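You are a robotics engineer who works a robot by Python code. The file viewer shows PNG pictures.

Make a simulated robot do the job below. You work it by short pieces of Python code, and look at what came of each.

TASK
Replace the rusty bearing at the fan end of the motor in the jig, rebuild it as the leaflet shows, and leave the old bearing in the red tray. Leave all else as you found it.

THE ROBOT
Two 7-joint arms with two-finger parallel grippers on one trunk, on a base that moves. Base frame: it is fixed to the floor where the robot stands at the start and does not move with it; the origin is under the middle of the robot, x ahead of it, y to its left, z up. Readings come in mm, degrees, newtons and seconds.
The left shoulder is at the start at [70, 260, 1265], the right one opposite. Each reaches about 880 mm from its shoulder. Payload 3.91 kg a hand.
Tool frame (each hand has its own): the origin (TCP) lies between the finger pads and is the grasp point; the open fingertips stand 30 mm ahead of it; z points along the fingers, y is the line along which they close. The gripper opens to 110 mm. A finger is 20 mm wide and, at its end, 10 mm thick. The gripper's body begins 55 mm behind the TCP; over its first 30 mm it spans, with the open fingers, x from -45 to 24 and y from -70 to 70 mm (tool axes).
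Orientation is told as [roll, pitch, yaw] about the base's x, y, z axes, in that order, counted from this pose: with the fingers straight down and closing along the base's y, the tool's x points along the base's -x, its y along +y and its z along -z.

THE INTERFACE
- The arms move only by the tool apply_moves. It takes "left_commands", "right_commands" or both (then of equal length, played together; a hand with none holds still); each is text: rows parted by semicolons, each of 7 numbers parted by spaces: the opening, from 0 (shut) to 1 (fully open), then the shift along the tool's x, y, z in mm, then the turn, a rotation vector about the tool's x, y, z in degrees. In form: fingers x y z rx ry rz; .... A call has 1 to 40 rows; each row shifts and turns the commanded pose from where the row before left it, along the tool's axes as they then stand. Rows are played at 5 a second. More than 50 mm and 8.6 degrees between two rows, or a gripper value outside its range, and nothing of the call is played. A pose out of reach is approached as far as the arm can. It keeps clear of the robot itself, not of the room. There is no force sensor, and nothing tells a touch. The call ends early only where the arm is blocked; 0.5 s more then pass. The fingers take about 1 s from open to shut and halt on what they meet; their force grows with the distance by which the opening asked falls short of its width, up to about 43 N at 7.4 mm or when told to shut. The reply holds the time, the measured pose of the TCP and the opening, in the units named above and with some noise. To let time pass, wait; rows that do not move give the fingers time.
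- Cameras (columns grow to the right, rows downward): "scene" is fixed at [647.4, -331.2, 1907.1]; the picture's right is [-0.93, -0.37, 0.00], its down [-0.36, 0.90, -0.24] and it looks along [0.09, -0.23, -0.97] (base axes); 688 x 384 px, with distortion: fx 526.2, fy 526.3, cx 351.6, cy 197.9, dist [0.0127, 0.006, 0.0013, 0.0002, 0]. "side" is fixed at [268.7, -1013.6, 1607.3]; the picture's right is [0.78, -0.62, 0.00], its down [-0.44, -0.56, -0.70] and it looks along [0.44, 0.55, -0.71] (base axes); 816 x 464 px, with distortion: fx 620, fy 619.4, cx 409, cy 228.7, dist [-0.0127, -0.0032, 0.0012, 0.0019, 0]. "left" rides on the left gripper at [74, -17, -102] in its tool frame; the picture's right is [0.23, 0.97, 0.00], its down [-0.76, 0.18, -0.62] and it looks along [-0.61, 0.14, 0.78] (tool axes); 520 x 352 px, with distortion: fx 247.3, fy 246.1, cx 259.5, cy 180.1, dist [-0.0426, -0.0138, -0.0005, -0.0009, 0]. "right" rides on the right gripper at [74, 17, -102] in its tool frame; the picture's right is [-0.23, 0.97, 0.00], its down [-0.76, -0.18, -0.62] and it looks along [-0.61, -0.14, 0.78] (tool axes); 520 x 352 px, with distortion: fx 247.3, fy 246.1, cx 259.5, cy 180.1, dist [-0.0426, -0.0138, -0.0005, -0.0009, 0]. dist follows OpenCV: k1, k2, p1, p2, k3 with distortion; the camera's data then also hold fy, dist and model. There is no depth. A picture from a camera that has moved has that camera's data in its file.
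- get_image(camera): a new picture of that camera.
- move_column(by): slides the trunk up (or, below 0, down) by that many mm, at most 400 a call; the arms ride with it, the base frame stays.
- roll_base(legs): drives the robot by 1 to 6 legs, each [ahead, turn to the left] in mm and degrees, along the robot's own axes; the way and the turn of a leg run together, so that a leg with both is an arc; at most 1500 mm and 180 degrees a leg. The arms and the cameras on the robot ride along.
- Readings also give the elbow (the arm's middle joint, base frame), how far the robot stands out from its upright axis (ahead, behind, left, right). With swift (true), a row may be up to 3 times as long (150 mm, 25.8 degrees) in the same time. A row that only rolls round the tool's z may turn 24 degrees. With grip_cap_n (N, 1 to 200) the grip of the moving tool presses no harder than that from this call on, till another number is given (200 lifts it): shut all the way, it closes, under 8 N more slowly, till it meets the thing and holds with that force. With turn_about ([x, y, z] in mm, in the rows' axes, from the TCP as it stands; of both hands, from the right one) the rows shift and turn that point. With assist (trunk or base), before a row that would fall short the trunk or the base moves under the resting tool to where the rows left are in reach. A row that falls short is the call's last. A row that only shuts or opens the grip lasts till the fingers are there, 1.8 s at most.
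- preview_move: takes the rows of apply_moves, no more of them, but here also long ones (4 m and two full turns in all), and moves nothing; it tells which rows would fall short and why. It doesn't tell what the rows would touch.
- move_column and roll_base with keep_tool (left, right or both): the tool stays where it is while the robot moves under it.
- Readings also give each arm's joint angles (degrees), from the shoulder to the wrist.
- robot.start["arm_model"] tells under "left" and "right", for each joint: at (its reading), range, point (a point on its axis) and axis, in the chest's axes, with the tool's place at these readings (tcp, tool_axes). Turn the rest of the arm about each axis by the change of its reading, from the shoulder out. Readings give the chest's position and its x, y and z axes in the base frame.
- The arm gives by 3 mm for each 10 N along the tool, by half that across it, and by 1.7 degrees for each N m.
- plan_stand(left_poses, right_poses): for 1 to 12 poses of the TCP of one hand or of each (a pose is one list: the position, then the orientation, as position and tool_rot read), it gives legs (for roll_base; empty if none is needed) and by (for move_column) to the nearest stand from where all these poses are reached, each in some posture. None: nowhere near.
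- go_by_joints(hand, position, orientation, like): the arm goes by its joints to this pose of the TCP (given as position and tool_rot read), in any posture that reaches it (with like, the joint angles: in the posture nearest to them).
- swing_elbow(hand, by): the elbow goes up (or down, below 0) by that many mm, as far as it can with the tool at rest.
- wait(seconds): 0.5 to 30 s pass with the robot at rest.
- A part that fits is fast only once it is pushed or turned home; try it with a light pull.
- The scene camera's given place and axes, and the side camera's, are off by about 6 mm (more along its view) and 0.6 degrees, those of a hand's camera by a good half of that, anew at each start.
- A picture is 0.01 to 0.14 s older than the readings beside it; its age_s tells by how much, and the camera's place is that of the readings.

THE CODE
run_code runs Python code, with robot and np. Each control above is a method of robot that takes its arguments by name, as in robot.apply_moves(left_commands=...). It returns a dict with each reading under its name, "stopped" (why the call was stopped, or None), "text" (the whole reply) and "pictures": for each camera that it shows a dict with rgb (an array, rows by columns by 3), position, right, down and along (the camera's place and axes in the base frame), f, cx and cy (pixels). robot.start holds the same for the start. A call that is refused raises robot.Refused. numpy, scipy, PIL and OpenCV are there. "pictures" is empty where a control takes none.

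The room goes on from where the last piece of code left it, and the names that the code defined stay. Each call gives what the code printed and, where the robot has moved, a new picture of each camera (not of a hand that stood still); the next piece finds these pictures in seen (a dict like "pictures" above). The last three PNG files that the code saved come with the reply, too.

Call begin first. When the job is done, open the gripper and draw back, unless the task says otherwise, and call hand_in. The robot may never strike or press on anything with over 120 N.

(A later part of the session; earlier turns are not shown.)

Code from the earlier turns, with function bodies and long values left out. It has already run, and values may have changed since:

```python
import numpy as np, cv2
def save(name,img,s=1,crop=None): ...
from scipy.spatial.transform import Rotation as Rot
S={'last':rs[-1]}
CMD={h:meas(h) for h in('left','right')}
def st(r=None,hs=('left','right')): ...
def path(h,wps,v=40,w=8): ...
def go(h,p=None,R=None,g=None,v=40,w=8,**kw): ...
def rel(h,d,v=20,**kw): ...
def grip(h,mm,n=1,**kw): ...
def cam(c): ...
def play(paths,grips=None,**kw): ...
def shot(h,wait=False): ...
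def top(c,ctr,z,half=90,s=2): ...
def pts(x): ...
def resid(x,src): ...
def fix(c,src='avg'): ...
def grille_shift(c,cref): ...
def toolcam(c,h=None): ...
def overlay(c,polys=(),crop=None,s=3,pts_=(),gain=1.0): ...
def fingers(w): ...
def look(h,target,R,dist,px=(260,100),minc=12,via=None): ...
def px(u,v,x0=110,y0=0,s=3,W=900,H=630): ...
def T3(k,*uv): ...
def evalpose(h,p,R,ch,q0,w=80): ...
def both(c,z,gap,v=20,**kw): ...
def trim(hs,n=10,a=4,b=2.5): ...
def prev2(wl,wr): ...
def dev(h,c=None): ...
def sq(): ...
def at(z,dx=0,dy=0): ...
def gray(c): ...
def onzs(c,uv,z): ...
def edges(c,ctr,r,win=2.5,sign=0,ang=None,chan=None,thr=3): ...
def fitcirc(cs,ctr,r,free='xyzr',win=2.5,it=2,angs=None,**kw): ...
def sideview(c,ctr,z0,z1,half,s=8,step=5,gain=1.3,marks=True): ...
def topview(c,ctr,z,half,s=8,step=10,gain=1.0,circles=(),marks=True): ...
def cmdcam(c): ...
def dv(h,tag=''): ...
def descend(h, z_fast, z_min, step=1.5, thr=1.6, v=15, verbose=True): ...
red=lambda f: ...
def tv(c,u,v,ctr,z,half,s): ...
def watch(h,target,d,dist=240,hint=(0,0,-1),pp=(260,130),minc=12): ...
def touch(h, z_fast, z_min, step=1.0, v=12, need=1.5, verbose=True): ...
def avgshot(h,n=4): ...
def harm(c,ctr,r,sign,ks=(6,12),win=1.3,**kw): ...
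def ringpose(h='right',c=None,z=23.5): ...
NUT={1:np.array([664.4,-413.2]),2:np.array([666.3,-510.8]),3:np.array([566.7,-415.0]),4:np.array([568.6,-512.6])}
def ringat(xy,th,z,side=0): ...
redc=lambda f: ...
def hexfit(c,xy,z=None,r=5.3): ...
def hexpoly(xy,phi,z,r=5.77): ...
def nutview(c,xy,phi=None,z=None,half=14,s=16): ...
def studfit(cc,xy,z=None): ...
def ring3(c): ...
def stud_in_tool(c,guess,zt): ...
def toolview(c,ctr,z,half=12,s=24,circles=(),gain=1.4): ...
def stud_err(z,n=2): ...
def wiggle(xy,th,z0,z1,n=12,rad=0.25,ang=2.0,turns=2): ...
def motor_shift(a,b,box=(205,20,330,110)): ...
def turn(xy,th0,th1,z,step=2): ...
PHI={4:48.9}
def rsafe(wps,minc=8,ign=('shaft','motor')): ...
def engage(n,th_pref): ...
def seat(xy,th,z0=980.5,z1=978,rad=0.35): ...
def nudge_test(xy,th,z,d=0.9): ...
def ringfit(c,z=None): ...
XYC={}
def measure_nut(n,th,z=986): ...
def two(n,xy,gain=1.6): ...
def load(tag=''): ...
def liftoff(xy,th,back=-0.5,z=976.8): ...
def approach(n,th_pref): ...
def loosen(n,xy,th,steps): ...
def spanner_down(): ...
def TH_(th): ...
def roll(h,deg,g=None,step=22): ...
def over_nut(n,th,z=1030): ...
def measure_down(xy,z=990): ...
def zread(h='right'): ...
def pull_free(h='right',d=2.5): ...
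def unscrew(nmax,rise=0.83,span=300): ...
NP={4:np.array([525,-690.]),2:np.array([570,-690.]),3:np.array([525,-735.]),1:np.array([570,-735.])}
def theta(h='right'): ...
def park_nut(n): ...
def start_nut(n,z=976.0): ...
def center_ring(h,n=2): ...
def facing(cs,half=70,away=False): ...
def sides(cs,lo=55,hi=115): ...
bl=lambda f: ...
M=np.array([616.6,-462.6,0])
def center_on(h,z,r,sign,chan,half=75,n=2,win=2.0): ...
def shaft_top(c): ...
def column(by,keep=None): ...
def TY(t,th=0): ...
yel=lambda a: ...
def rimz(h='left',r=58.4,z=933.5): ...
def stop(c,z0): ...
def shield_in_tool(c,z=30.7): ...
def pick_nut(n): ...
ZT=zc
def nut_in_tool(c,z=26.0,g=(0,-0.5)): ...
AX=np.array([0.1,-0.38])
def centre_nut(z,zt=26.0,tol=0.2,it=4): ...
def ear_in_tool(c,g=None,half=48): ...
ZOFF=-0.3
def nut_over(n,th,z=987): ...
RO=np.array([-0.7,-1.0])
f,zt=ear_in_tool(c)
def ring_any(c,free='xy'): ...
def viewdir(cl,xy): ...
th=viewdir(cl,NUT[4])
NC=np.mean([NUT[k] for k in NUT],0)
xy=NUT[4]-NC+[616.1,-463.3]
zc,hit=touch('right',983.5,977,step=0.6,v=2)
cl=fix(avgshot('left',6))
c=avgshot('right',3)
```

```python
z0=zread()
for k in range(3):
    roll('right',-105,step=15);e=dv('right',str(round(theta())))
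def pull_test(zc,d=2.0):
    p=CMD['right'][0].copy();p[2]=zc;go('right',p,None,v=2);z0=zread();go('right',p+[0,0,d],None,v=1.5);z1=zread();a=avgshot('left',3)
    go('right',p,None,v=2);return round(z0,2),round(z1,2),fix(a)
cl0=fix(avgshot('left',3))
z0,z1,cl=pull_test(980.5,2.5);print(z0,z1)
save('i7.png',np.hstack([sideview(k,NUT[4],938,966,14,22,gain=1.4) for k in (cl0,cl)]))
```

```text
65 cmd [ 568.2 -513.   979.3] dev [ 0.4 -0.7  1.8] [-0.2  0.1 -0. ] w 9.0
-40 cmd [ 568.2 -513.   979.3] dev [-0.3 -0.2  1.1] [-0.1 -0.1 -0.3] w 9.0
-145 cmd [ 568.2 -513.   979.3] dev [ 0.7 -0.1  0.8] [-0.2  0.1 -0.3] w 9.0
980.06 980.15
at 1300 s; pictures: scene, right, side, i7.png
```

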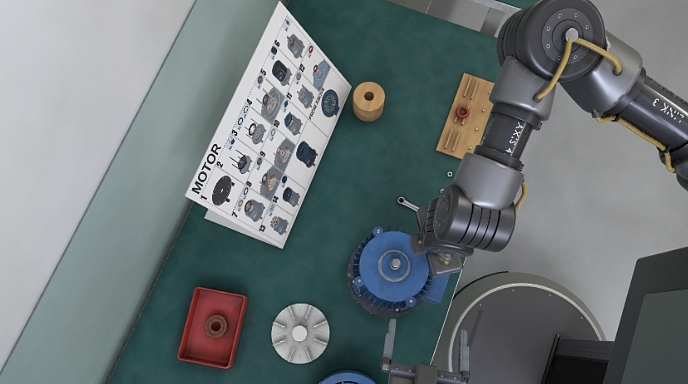

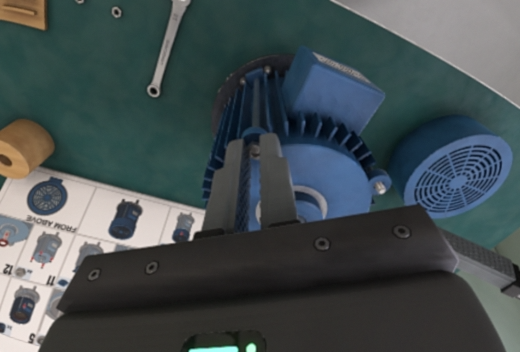

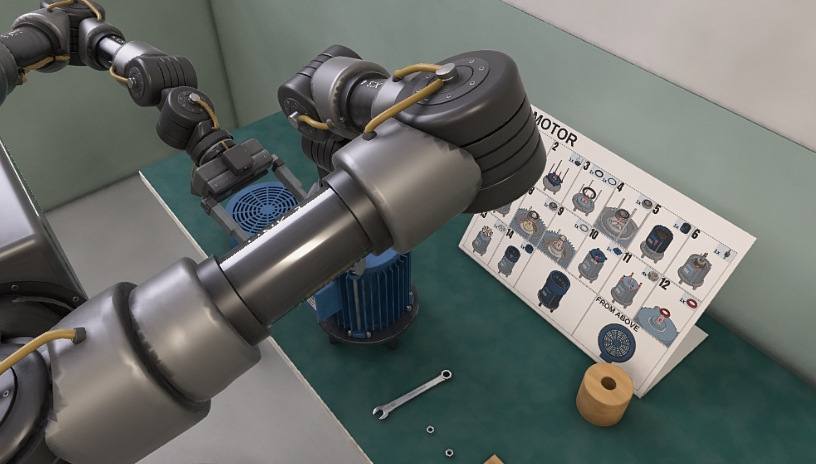

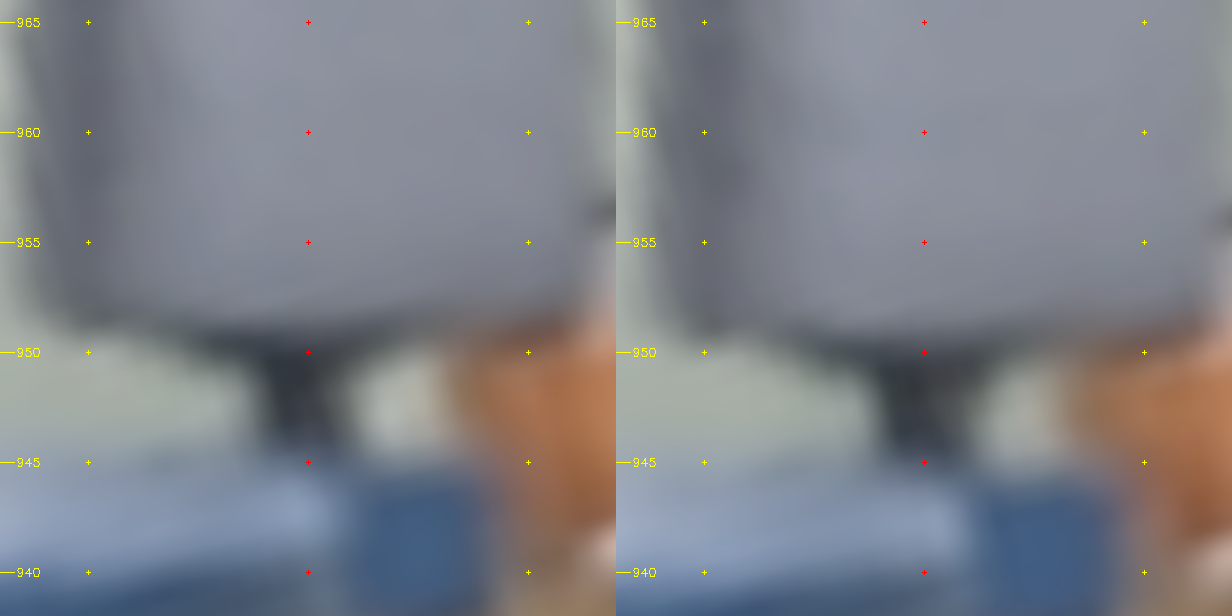

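```python
def helix(deg,step=20,pitch=1.0):
    p,R=CMD['right'];n=max(1,int(np.ceil(abs(deg)/step)))
    return play({'right':[(p+[0,0,pitch*deg/360*i/n],Rot.from_euler('z',deg*i/n,degrees=True).as_matrix()@R) for i in range(1,n+1)]})
def regrip(span=300):
    grip('right',17,1);roll('right',span);grip('right',0,1);w=S['last']['right_width']
    if not 8.3<w<9.7: raise RuntimeError('width %s'%w)
    return w
def rundown(n):
    for k in range(n):
        w0=regrip();helix(-300);e,r_=dev('right');w1=S['last']['right_width'];print(k,'z %.1f'%CMD['right'][0][2],w0,w1,e.round(1),r_.round(1))
        if w1>9.6: return True
    return False
go('right',np.r_[xy,980.2],None,v=2)
rundown(4)
cl=fix(avgshot('left',3));save('i8.png',sideview(cl,NUT[4],938,966,14,22,gain=1.4))
```

```text
0 z 979.4 9.1 9.0 [0.8 1.4 0.4] [ 0.1 -0.1 -0.5]
1 z 978.5 8.6 8.6 [ 0.8 -0.3 -0.2] [-0.2  0.  -0.2]
2 z 977.7 9.0 9.0 [ 0.1  0.3 -1.1] [-0.1  0.  -0. ]
3 z 976.9 9.0 9.0 [ 0.7  0.5 -1.2] [ 0.1 -0.2 -0.3]
at 1333 s; pictures: scene, right, side, i8.png
```

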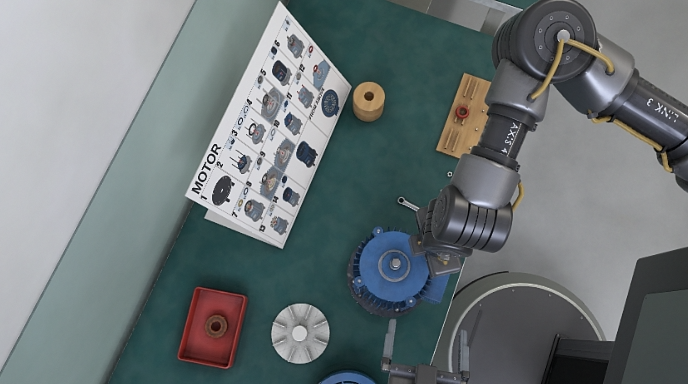

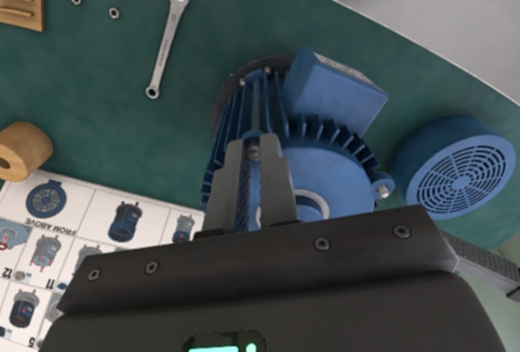

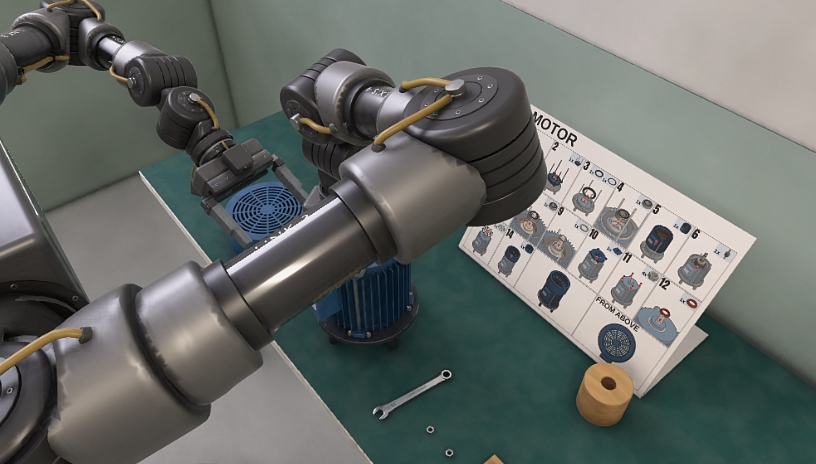

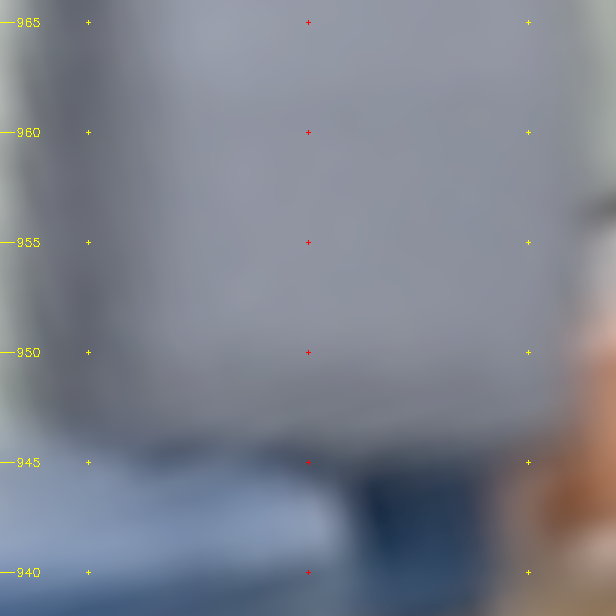

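```python
def finish(zg=977.2,step=15,nst=2,wthr=0.35,verbose=True):
    tot=0
    for k in range(nst):
        grip('right',17,1);roll('right',300);p=CMD['right'][0].copy();p[2]=zg;go('right',p,None,v=2);grip('right',0,1);w0=S['last']['right_width']
        if not 8.3<w0<9.7: raise RuntimeError('width %s'%w0)
        log=[]
        for i in range(300//step):
            helix(-step);tot+=step;e,r_=dev('right');w=S['last']['right_width'];log.append((round(theta()),w,round(float(r_[2]),1)))
            if w-w0>wthr or r_[2]>0.6:
                print('w0',w0,log[-6:],'total',tot);return True,tot
        if verbose: print('w0',w0,log)
    return False,tot
print(finish())
cl=fix(avgshot('left',3));c=avgshot('right',3)
save('i9.png',np.hstack([toolview(c,AX,26,half=14,s=22,circles=(3,5)),sideview(cl,NUT[4],938,966,14,22,gain=1.4)]))
```

```text
w0 8.9 [(140, 8.9, 0.0), (125, 8.9, 0.0), (110, 8.9, -0.1), (95, 8.9, 0.1), (80, 8.9, -0.1), (65, 8.9, -0.0), (50, 8.9, -0.0), (35, 8.9, 0.0), (20, 8.9, 0.1), (5, 8.9, 0.0), (-10, 8.9, -0.1), (-25, 8.9, 0.1), (-40, 8.9, -0.2), (-55, 8.9, 0.1), (-70, 8.9, 0.1), (-85, 8.9, 0.2), (-100, 8.9, 0.1), (-115, 8.9, 0.0), (-130, 8.9, 0.2), (-145, 8.9, -0.1)]
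w0 9.1 [(65, 9.2, 0.4), (50, 9.0, 0.4), (35, 9.0, 0.3), (20, 9.0, 0.3), (5, 9.1, 0.4), (-10, 10.1, 0.4)] total 465
(True, 465)
at 1364 s; pictures: scene, right, side, i9.png
```

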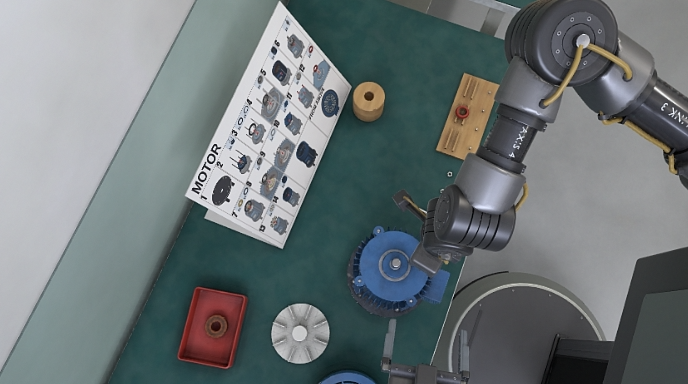

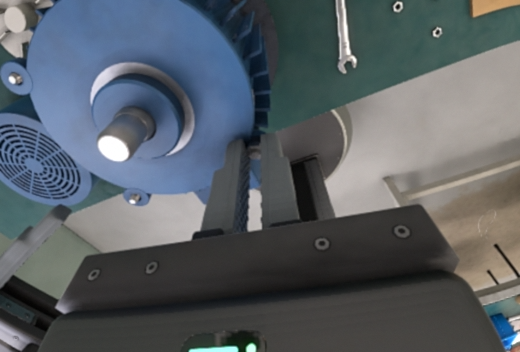

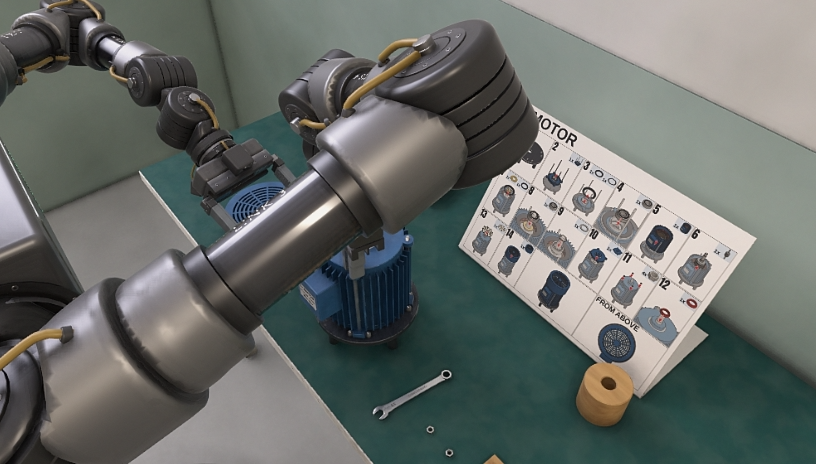

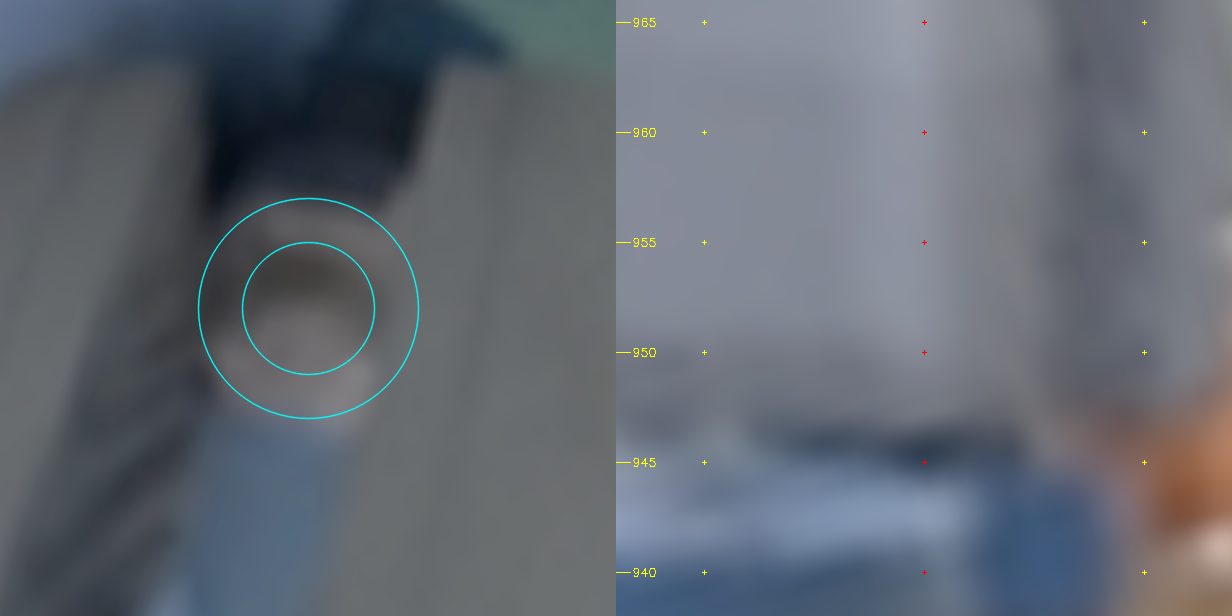

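```python
def after_nut(n):
    grip('right',18,2);p=CMD['right'][0];go('right',np.r_[p[:2],992],None,v=6);roll('right',-theta())
    R=TH_(0);q=np.r_[NUT[n],0]-R@np.array([62,18,0]);go('right',np.r_[p[:2],1030],R,v=20)
    hx,cc=measure_down(NUT[n]);print('nut',n,hx);PHI[n]=hx[1];XYC[n]=hx[0]
    p=CMD['right'][0].copy();p[2]=1030;go('right',p,None,v=25)
    return nutview(cc,hx[0],hx[1],half=12,s=18)
def take_nut(n):
    xy,phi,ims,c=pick_nut(n)
    go('right',np.r_[xy,ZT+1.0],None,v=3)
    d=centre_nut(ZT+1.0,tol=0.35,it=3)
    c=avgshot('right',3);d=nut_in_tool(c,26,AX)[0][:2]-AX;print('final off',d)
    grip('right',0,1);w=S['last']['right_width'];dv('right');rel('right',[0,0,15],v=5)
    if not 8.3<w<9.7: raise RuntimeError('width')
    c=avgshot('right',3);return toolview(c,AX,26,half=12,s=18,circles=(3,5))
print(PHI,XYC)
a=after_nut(4);b=take_nut(1)
save('j1.png',np.hstack([a,b]))
```

```text
{4: 48.9, 1: np.float64(36.1), 2: np.float64(42.6), 3: np.float64(42.5)} {}
nut 4 (array([ 566.76, -512.16]), np.float64(11.3), np.float64(5.42), np.float64(0.295))
nut 1 (array([ 568.65, -734.23]), np.float64(38.8), np.float64(4.25), np.float64(0.086))
  off [-1.68  1.15] 3.09 (0.09, 60)
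  off [-0.3 -0.4] 3.03 (0.0, 60)
  off [0.23 0.47] 3.03 (0.05, 60)
final off [0.2  0.45]
 cmd [ 566.6 -734.7  772.2] dev [ 0.9 -0.2 -0.5] [ 0.   0.1 -0.2] w 9.1
at 1384 s; pictures: scene, right, side, j1.png
```

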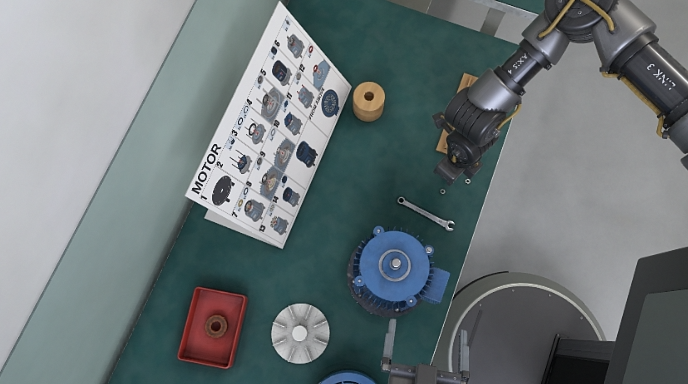

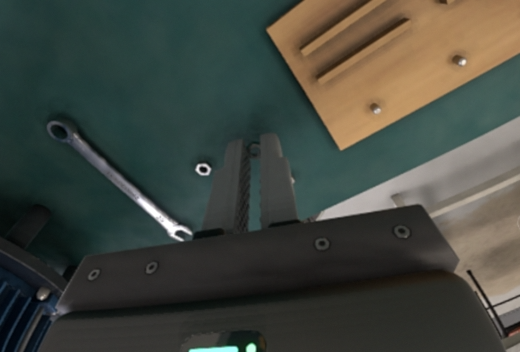

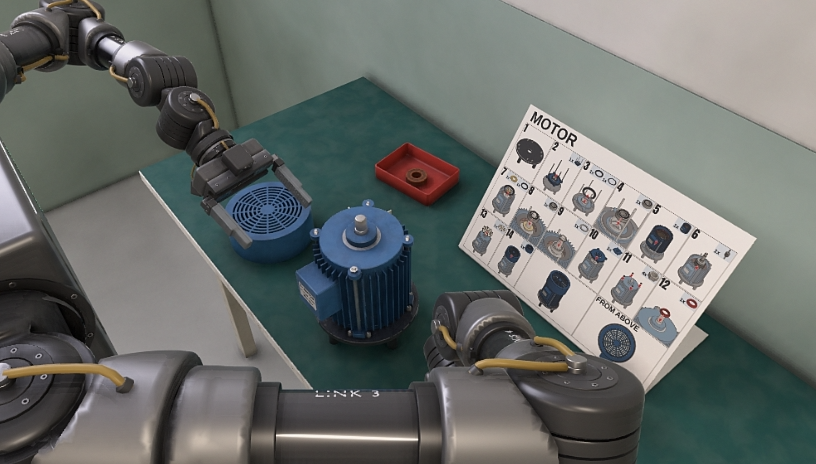

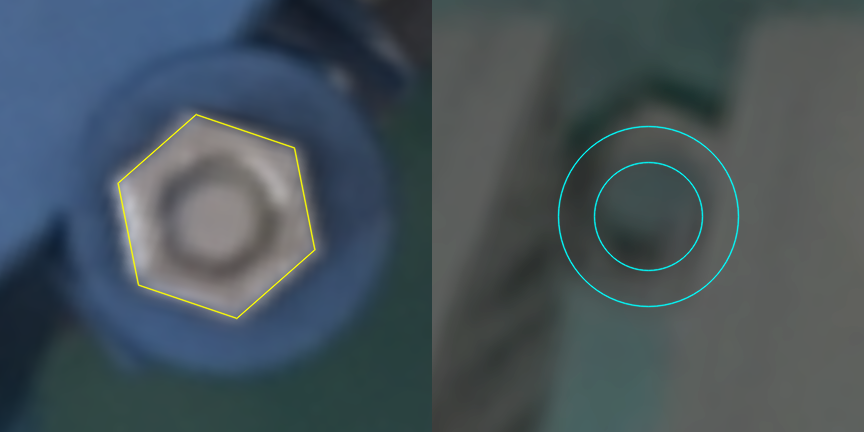

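```python
def set_nut(n,side=True):
    xy=nut_over(n,0);q7=S['last']['right_joint angles'][6]
    fs=[ring_any(avgshot('right',3))]
    th1=np.degrees(np.arctan2(*(M[:2]-NUT[n])[::-1]))   # camera over the shield
    thv=viewdir(fix(shot('left')),NUT[n])
    roll('right',thv-theta());fs.append(ring_any(avgshot('right',3)));print(fs)
    cl=fix(avgshot('left',4));im=sideview(cl,NUT[n],938,966,14,18,gain=1.4)
    return xy,q7,fs,im
go('left',CMD['left'][0]+[0,60,20],None,v=25)
print(watch('left',np.r_[NUT[1],953],[0.1,-1,-0.03],290));st()
xy,q7,fs,im=set_nut(1)
save('j2.png',im)
```

```text
True
left [654.1, -251.6, 978.3] [-6.9, -62.0, -84.4] w 110.1 err [ 1.1 -2.  -0.2] [-0.   0.1 -0.3] q [77.3, 52.3, -88.3, 96.6, -36.3, 35.9, 57.4]
right [568.0, -735.1, 785.5] [0.0, -0.2, 158.6] w 9.1 err [ 1.4 -0.4 -1.7] [ 0.1  0.2 -0.2] q [86.9, 39.6, -121.8, 108.1, -58.2, -12.0, -2.9]
q7 -5.5 range -169.5 158.5
[(array([ 614.54, -464.12,  945.1 ,   29.  ]), 0.28, 38), (array([ 612.97, -466.54,  945.1 ,   29.  ]), 0.1, 20)]
at 1396 s; pictures: scene, right, left, side, j2.png
```

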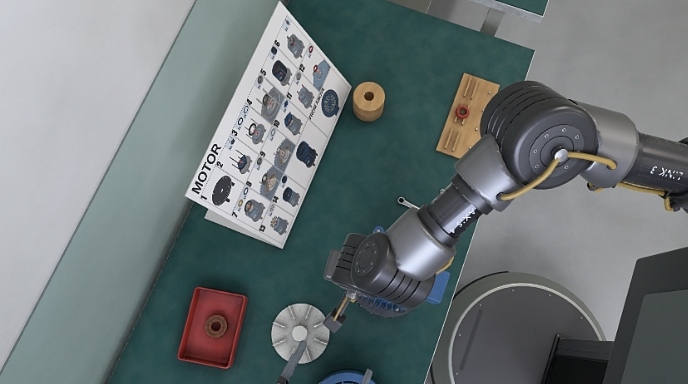

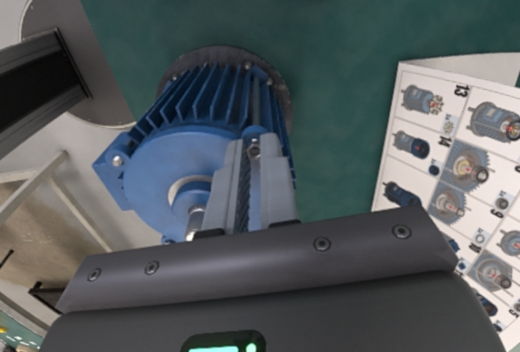

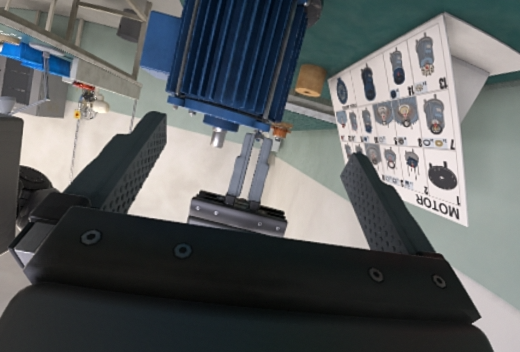

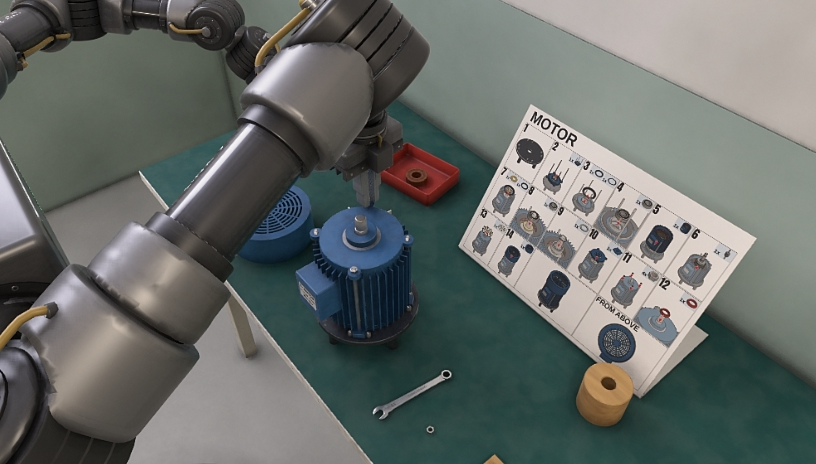

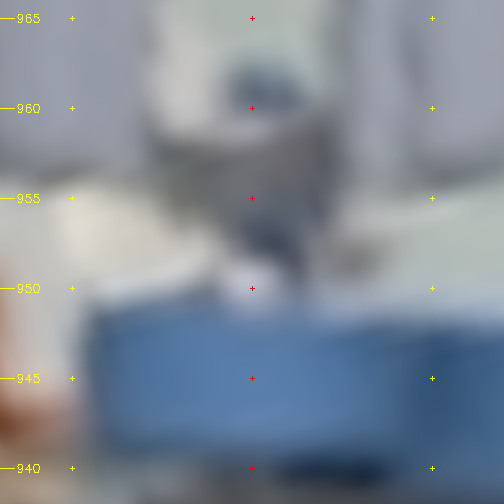

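```python
cl=fix(avgshot('left',6));dv('left');dv('right')
sd_=cam('side')
save('j3.png',sideview(cl,M,915,990,90,9))
save('j4.png',np.hstack([overlay(cl,crop=(150,80,310,170),s=6,gain=1.4)]))
save('j5.png',sd_['rgb'],6,crop=(290,190,430,300))
```

```text
cmd [ 653.  -249.6  978.5] dev [ 0.7 -1.3 -0.5] [ 0.1  0.1 -0.1] w 110.1
 cmd [ 663.7 -414.2  987. ] dev [ 0.7 -0.3 -0.6] [-0.  -0.3 -0.1] w 9.1
at 1397 s; pictures: scene, side, j3.png, j4.png, j5.png
```

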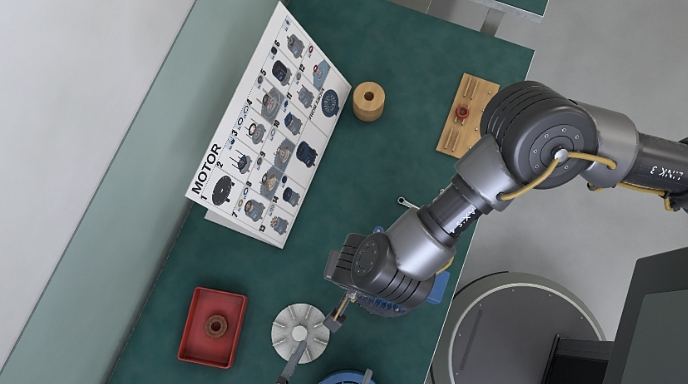

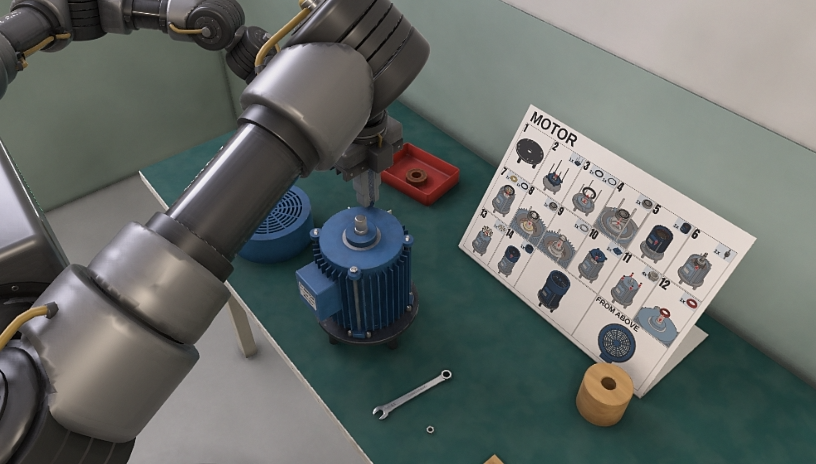

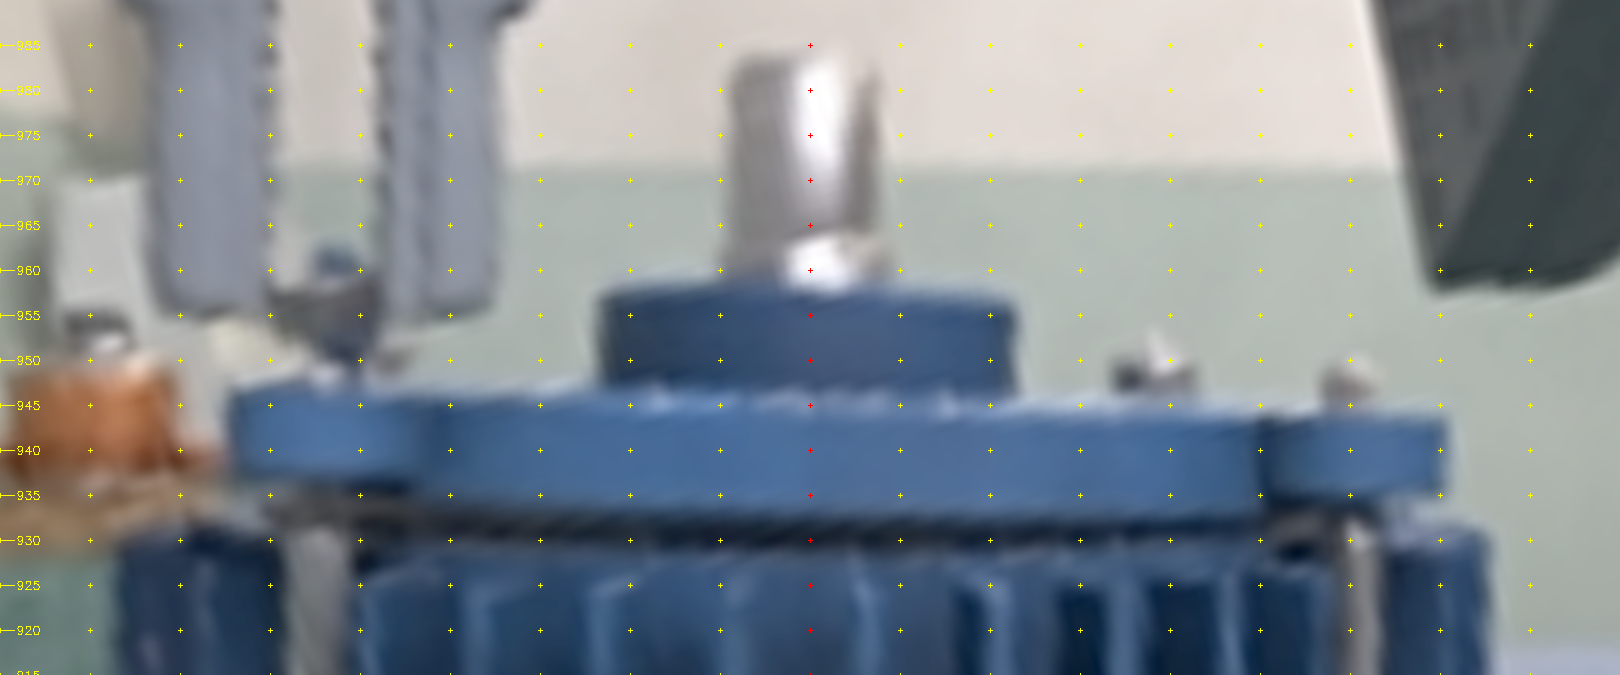

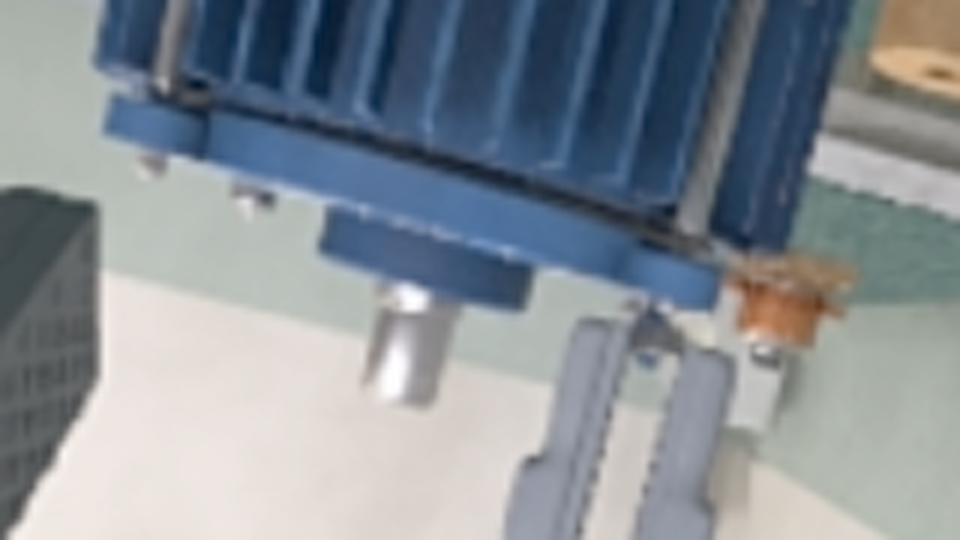

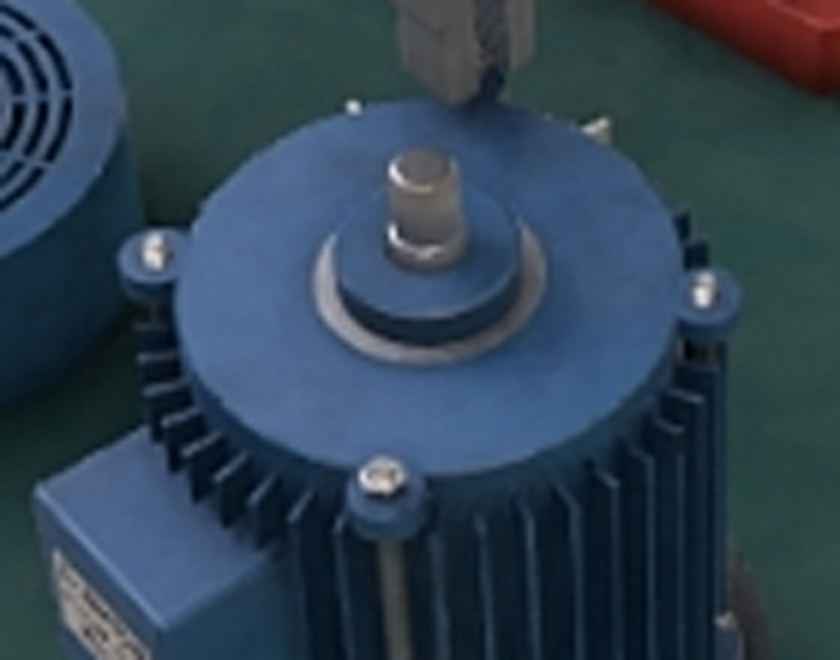

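```python
p=CMD['right'][0];go('right',np.r_[p[:2],1030],None,v=15);roll('right',-theta())
wps=[(np.r_[NP[1],1030],TH_(0)),(np.r_[NP[1],785],None)];rsafe(wps);play({'right':path('right',wps,v=30)})
zc,hit=touch('right',775,768,step=0.7,v=5);go('right',np.r_[NP[1],zc],None,v=2);grip('right',18,2);go('right',np.r_[NP[1],790],None,v=5)
def on_nut(n,th,z=976.7,off=(-0.4,-0.4)):
    # fingers round a nut that is on its rod; th must be a corner direction
    p0=CMD['right'][0].copy();p0[2]=1030;xy=NUT[n]+off
    wps=[(p0,None),(np.r_[xy,1030],TH_(0))];rsafe(wps);play({'right':path('right',wps,v=35)},{'right':18/110})
    roll('right',th);go('right',np.r_[xy,990],None,v=15);go('right',np.r_[xy,z],None,v=4)
    grip('right',0,1);w=S['last']['right_width'];dv('right')
    if not 8.3<w<9.7: raise RuntimeError('width %s'%w)
on_nut(4,11.3-120)
ims=[]
for d in (30,30,60,60):
    helix(d);ims.append(sideview(fix(avgshot('left',3)),M,925,960,85,6))
save('j6.png',np.vstack(ims))
```

```text
touch [(775.0, 774.0), (774.3, 774.3), (773.6, 772.3), (772.9, 772.7), (772.2, 771.6), (771.5, 771.5), (770.8, 771.4), (770.1, 770.0), (769.4, 770.6), (768.7, 770.5), (768.0, 770.4)] False
 cmd [ 568.2 -513.   976.7] dev [-0.8  0.4 -0.7] [-0.1 -0.4  0. ] w 9.2
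at 1425 s; pictures: scene, right, side, j6.png
```

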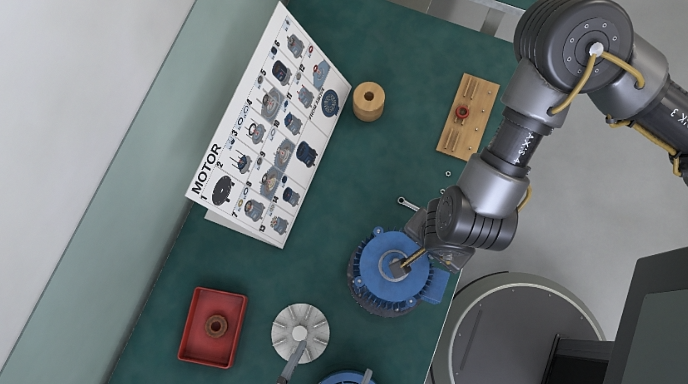

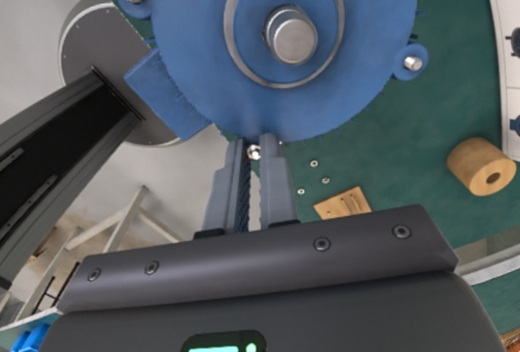

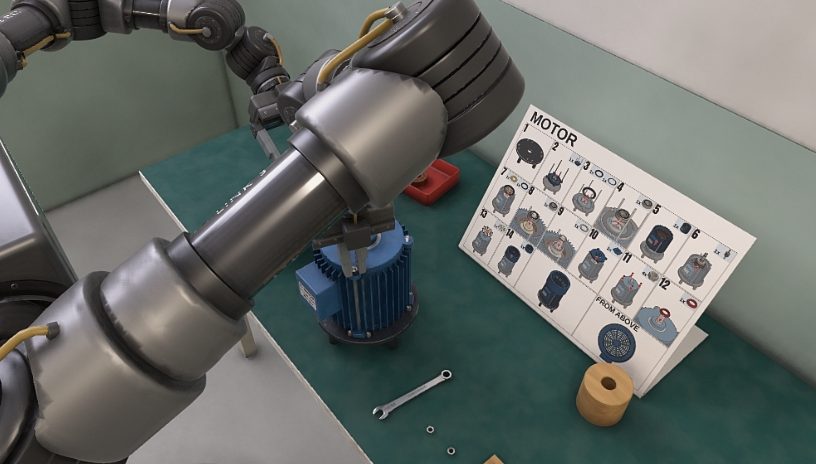

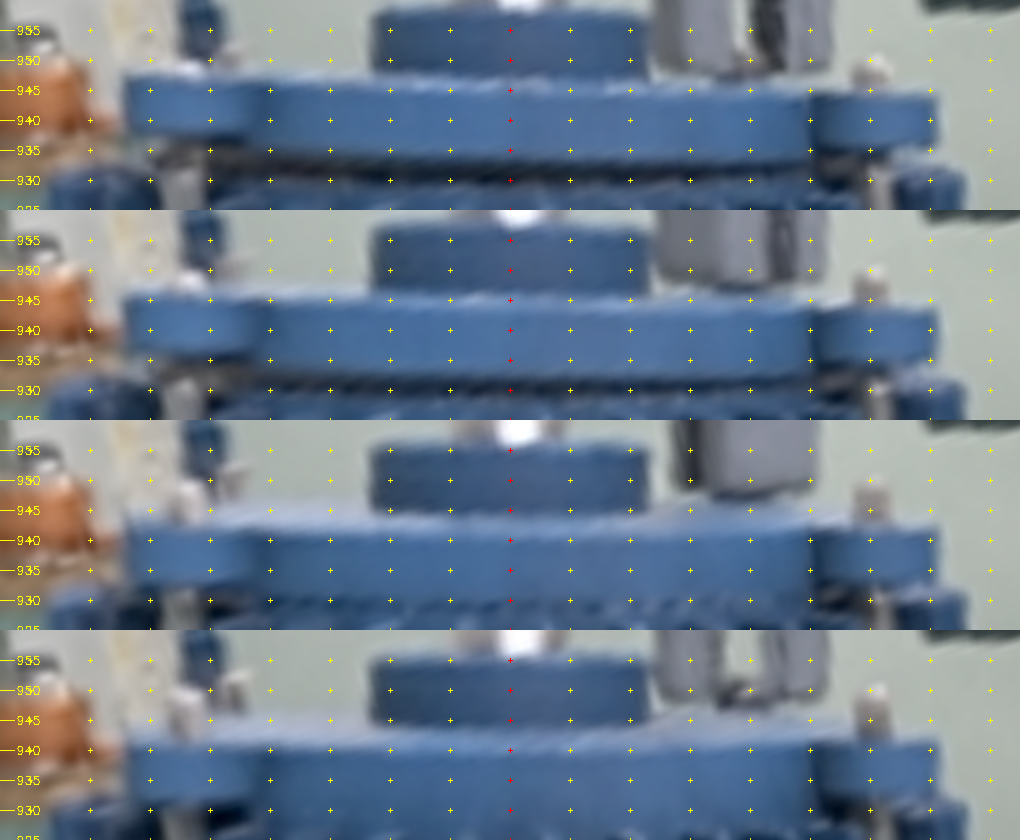

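```python
def blob(cc,xy,z=745,half=9,s=8):
    im=top(cc,xy,z,half,s).astype('f4')[...,0];m=im>(np.percentile(im,30)+np.percentile(im,97))/2
    from scipy.ndimage import binary_fill_holes
    m=binary_fill_holes(m);r,c_=np.nonzero(m);return np.array([xy[0]+half-(r.mean()+.5)/s,xy[1]+half-(c_.mean()+.5)/s])
def pick_nut(n):
    R=TH_(0);p=np.r_[NP[n],0]-R@np.array([62,18,0]);p0=CMD['right'][0].copy();p0[2]=max(p0[2],1030)
    wps=[(p0,None),(np.r_[NP[n],1030],R),(np.r_[NP[n],850],R),(p+[0,0,790],R)];rsafe(wps);play({'right':path('right',wps,v=35)},{'right':18/110})
    cc=cmdcam(avgshot('right',3));g=blob(cc,NP[n]-[1,0]);hx=hexfit(cc,g,745);print('nut',n,g.round(1),hx);im=nutview(cc,hx[0],hx[1],745,half=15,s=14)
    if not(5.1<hx[2]<5.7 and hx[3]>0.15): save('bad.png',im);raise RuntimeError('hexfit')
    xy=hx[0].copy();phi=(hx[1]+30)%60-30
    go('right',np.r_[xy,790],TH_(phi),v=20);go('right',np.r_[xy,779],None,v=4)
    return xy,phi,[im],None
def leave_nut():
    grip('right',18,2);p=CMD['right'][0];go('right',np.r_[p[:2],992],None,v=6);go('right',np.r_[p[:2],1030],None,v=25)
    q7=S['last']['right_joint angles'][6];th=theta();th+=360*round((-q7-th)/360);roll('right',-th)
NA={4:71.3%60}
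leave_nut();b=take_nut(1)
xy,q7,fs,im=set_nut(1)
save('j7.png',np.hstack([cv2.resize(b,im.shape[1::-1]),im]));save('j8.png',sideview(fix(avgshot('left',3)),M,915,990,90,9))
```

```text
nut 1 [ 571.3 -734.5] (array([ 571.41, -734.43]), np.float64(0.3), np.float64(5.44), np.float64(0.306))
  off [-0.69  0.59] 3.03 (0.09, 60)
  off [0.32 0.07] 2.98 (0.09, 60)
final off [0.26 0.06]
 cmd [ 570.7 -735.   772.2] dev [ 1.5  0.2 -0.4] [-0.1 -0.  -0.2] w 8.8
q7 -6.8 range -170.8 157.2
[(array([ 616.92, -463.15,  945.1 ,   29.  ]), 0.1, 38), (array([ 615.98, -463.11,  945.1 ,   29.  ]), 0.1, 22)]
at 1451 s; pictures: scene, right, side, j7.png, j8.png
```

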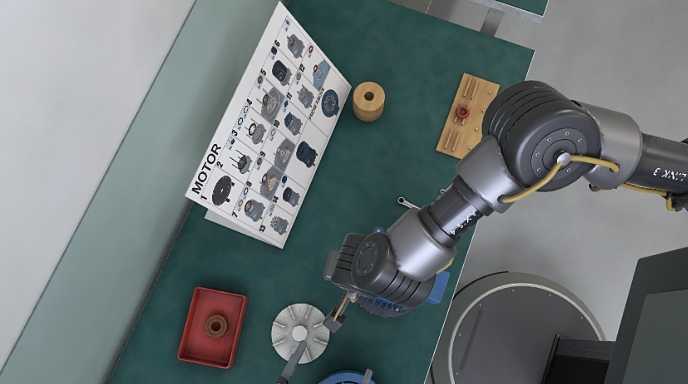

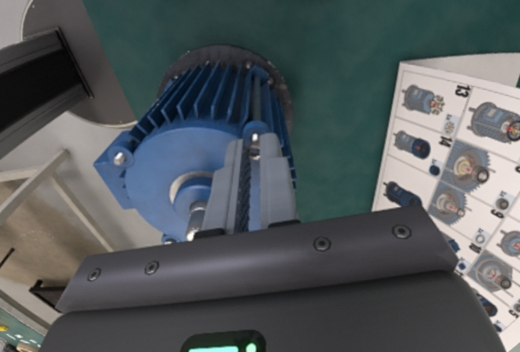

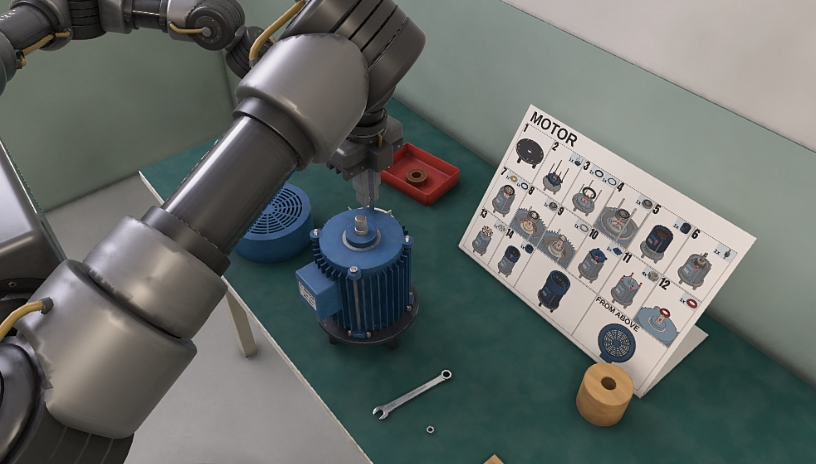

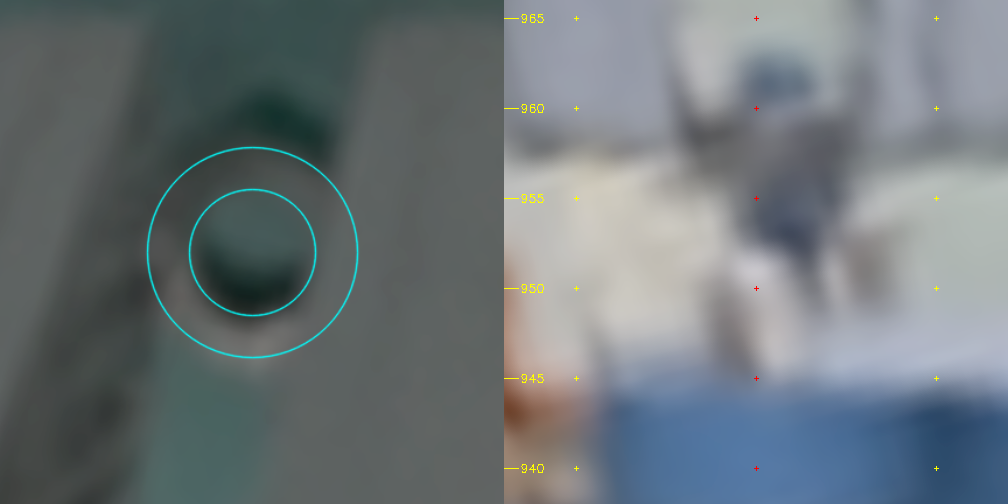

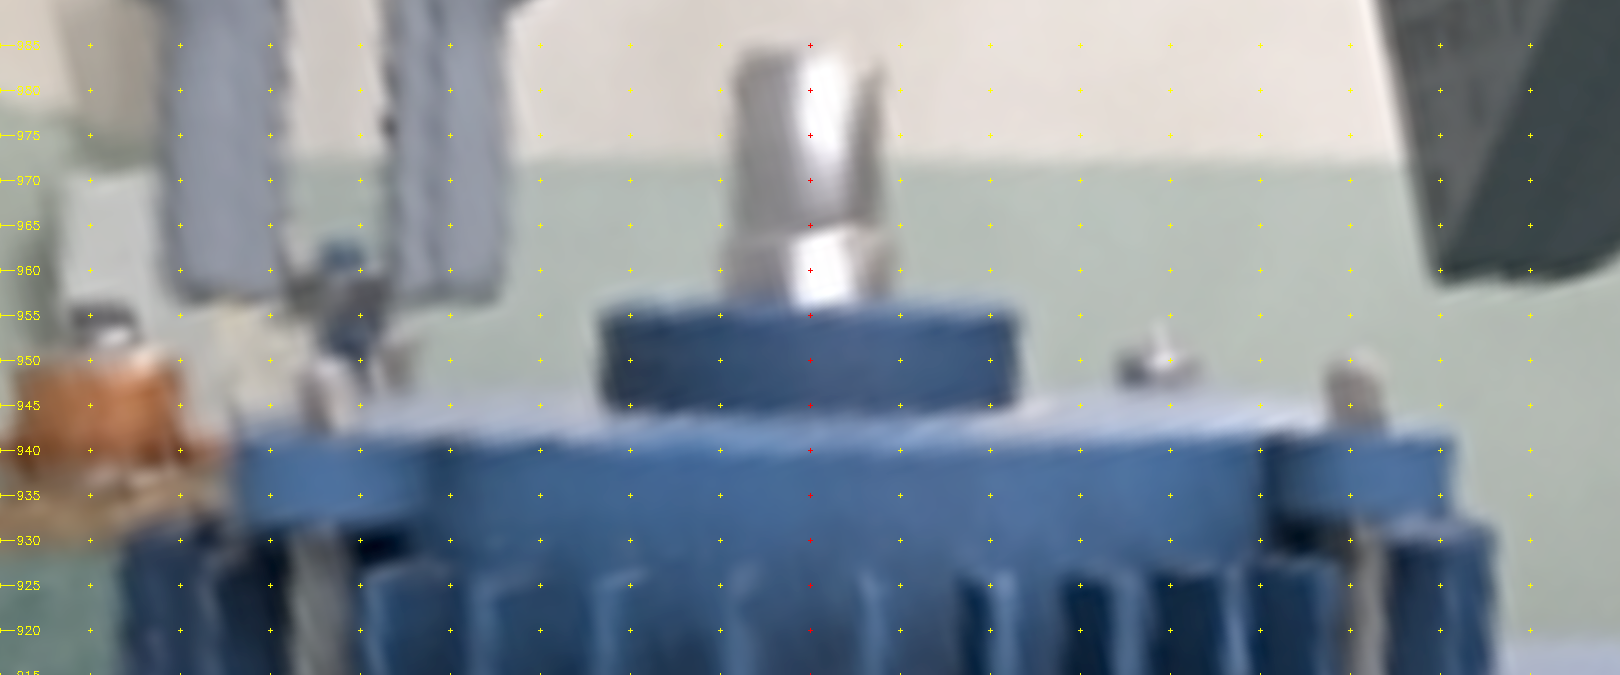

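```python
TURN={}
def start_on(n,xy,q7):
    th0=q7+160
    go('right',np.r_[xy,986],None,v=2);roll('right',th0-theta());go('right',np.r_[xy,985],None,v=2)
    zc,hit=touch('right',983.5,978,step=0.6,v=2);print('contact',zc,hit)
    if not hit: raise RuntimeError('no contact')
    go('right',np.r_[xy,zc-2.0],None,v=2)
    for k in range(3):
        roll('right',-105,step=15);e=dv('right',str(round(theta())))
    z0,z1,cl=pull_test(zc-1.0,2.5);print('pull',z0,z1);TURN[n]=315
    go('right',np.r_[xy,zc-1.2],None,v=2)
    return z1-z0<0.9,sideview(cl,NUT[n],938,966,14,18,gain=1.4)
xy=NUT[1]+[0,-0.25]
ok,im=start_on(1,xy,q7);print(ok);save('j9.png',im)
```

```text
touch [(983.5, 984.0), (982.9, 984.0), (982.3, 982.7), (981.7, 982.7), (981.1, 981.7), (980.5, 981.7), (979.9, 981.7), (979.3, 981.7)] True
contact 981.3999999999999 True
50 cmd [ 664.4 -413.4  979.4] dev [-0.2  0.2  2.4] [-0.1 -0.3  0.1] w 8.7
-56 cmd [ 664.4 -413.4  979.4] dev [0.2 0.7 2. ] [ 0.1 -0.1  0.2] w 8.8
-160 cmd [ 664.4 -413.4  979.4] dev [0.6 0.7 1.8] [ 0.  -0.2 -0.2] w 8.7
pull 981.22 981.29
True
at 1464 s; pictures: scene, right, side, j9.png
```

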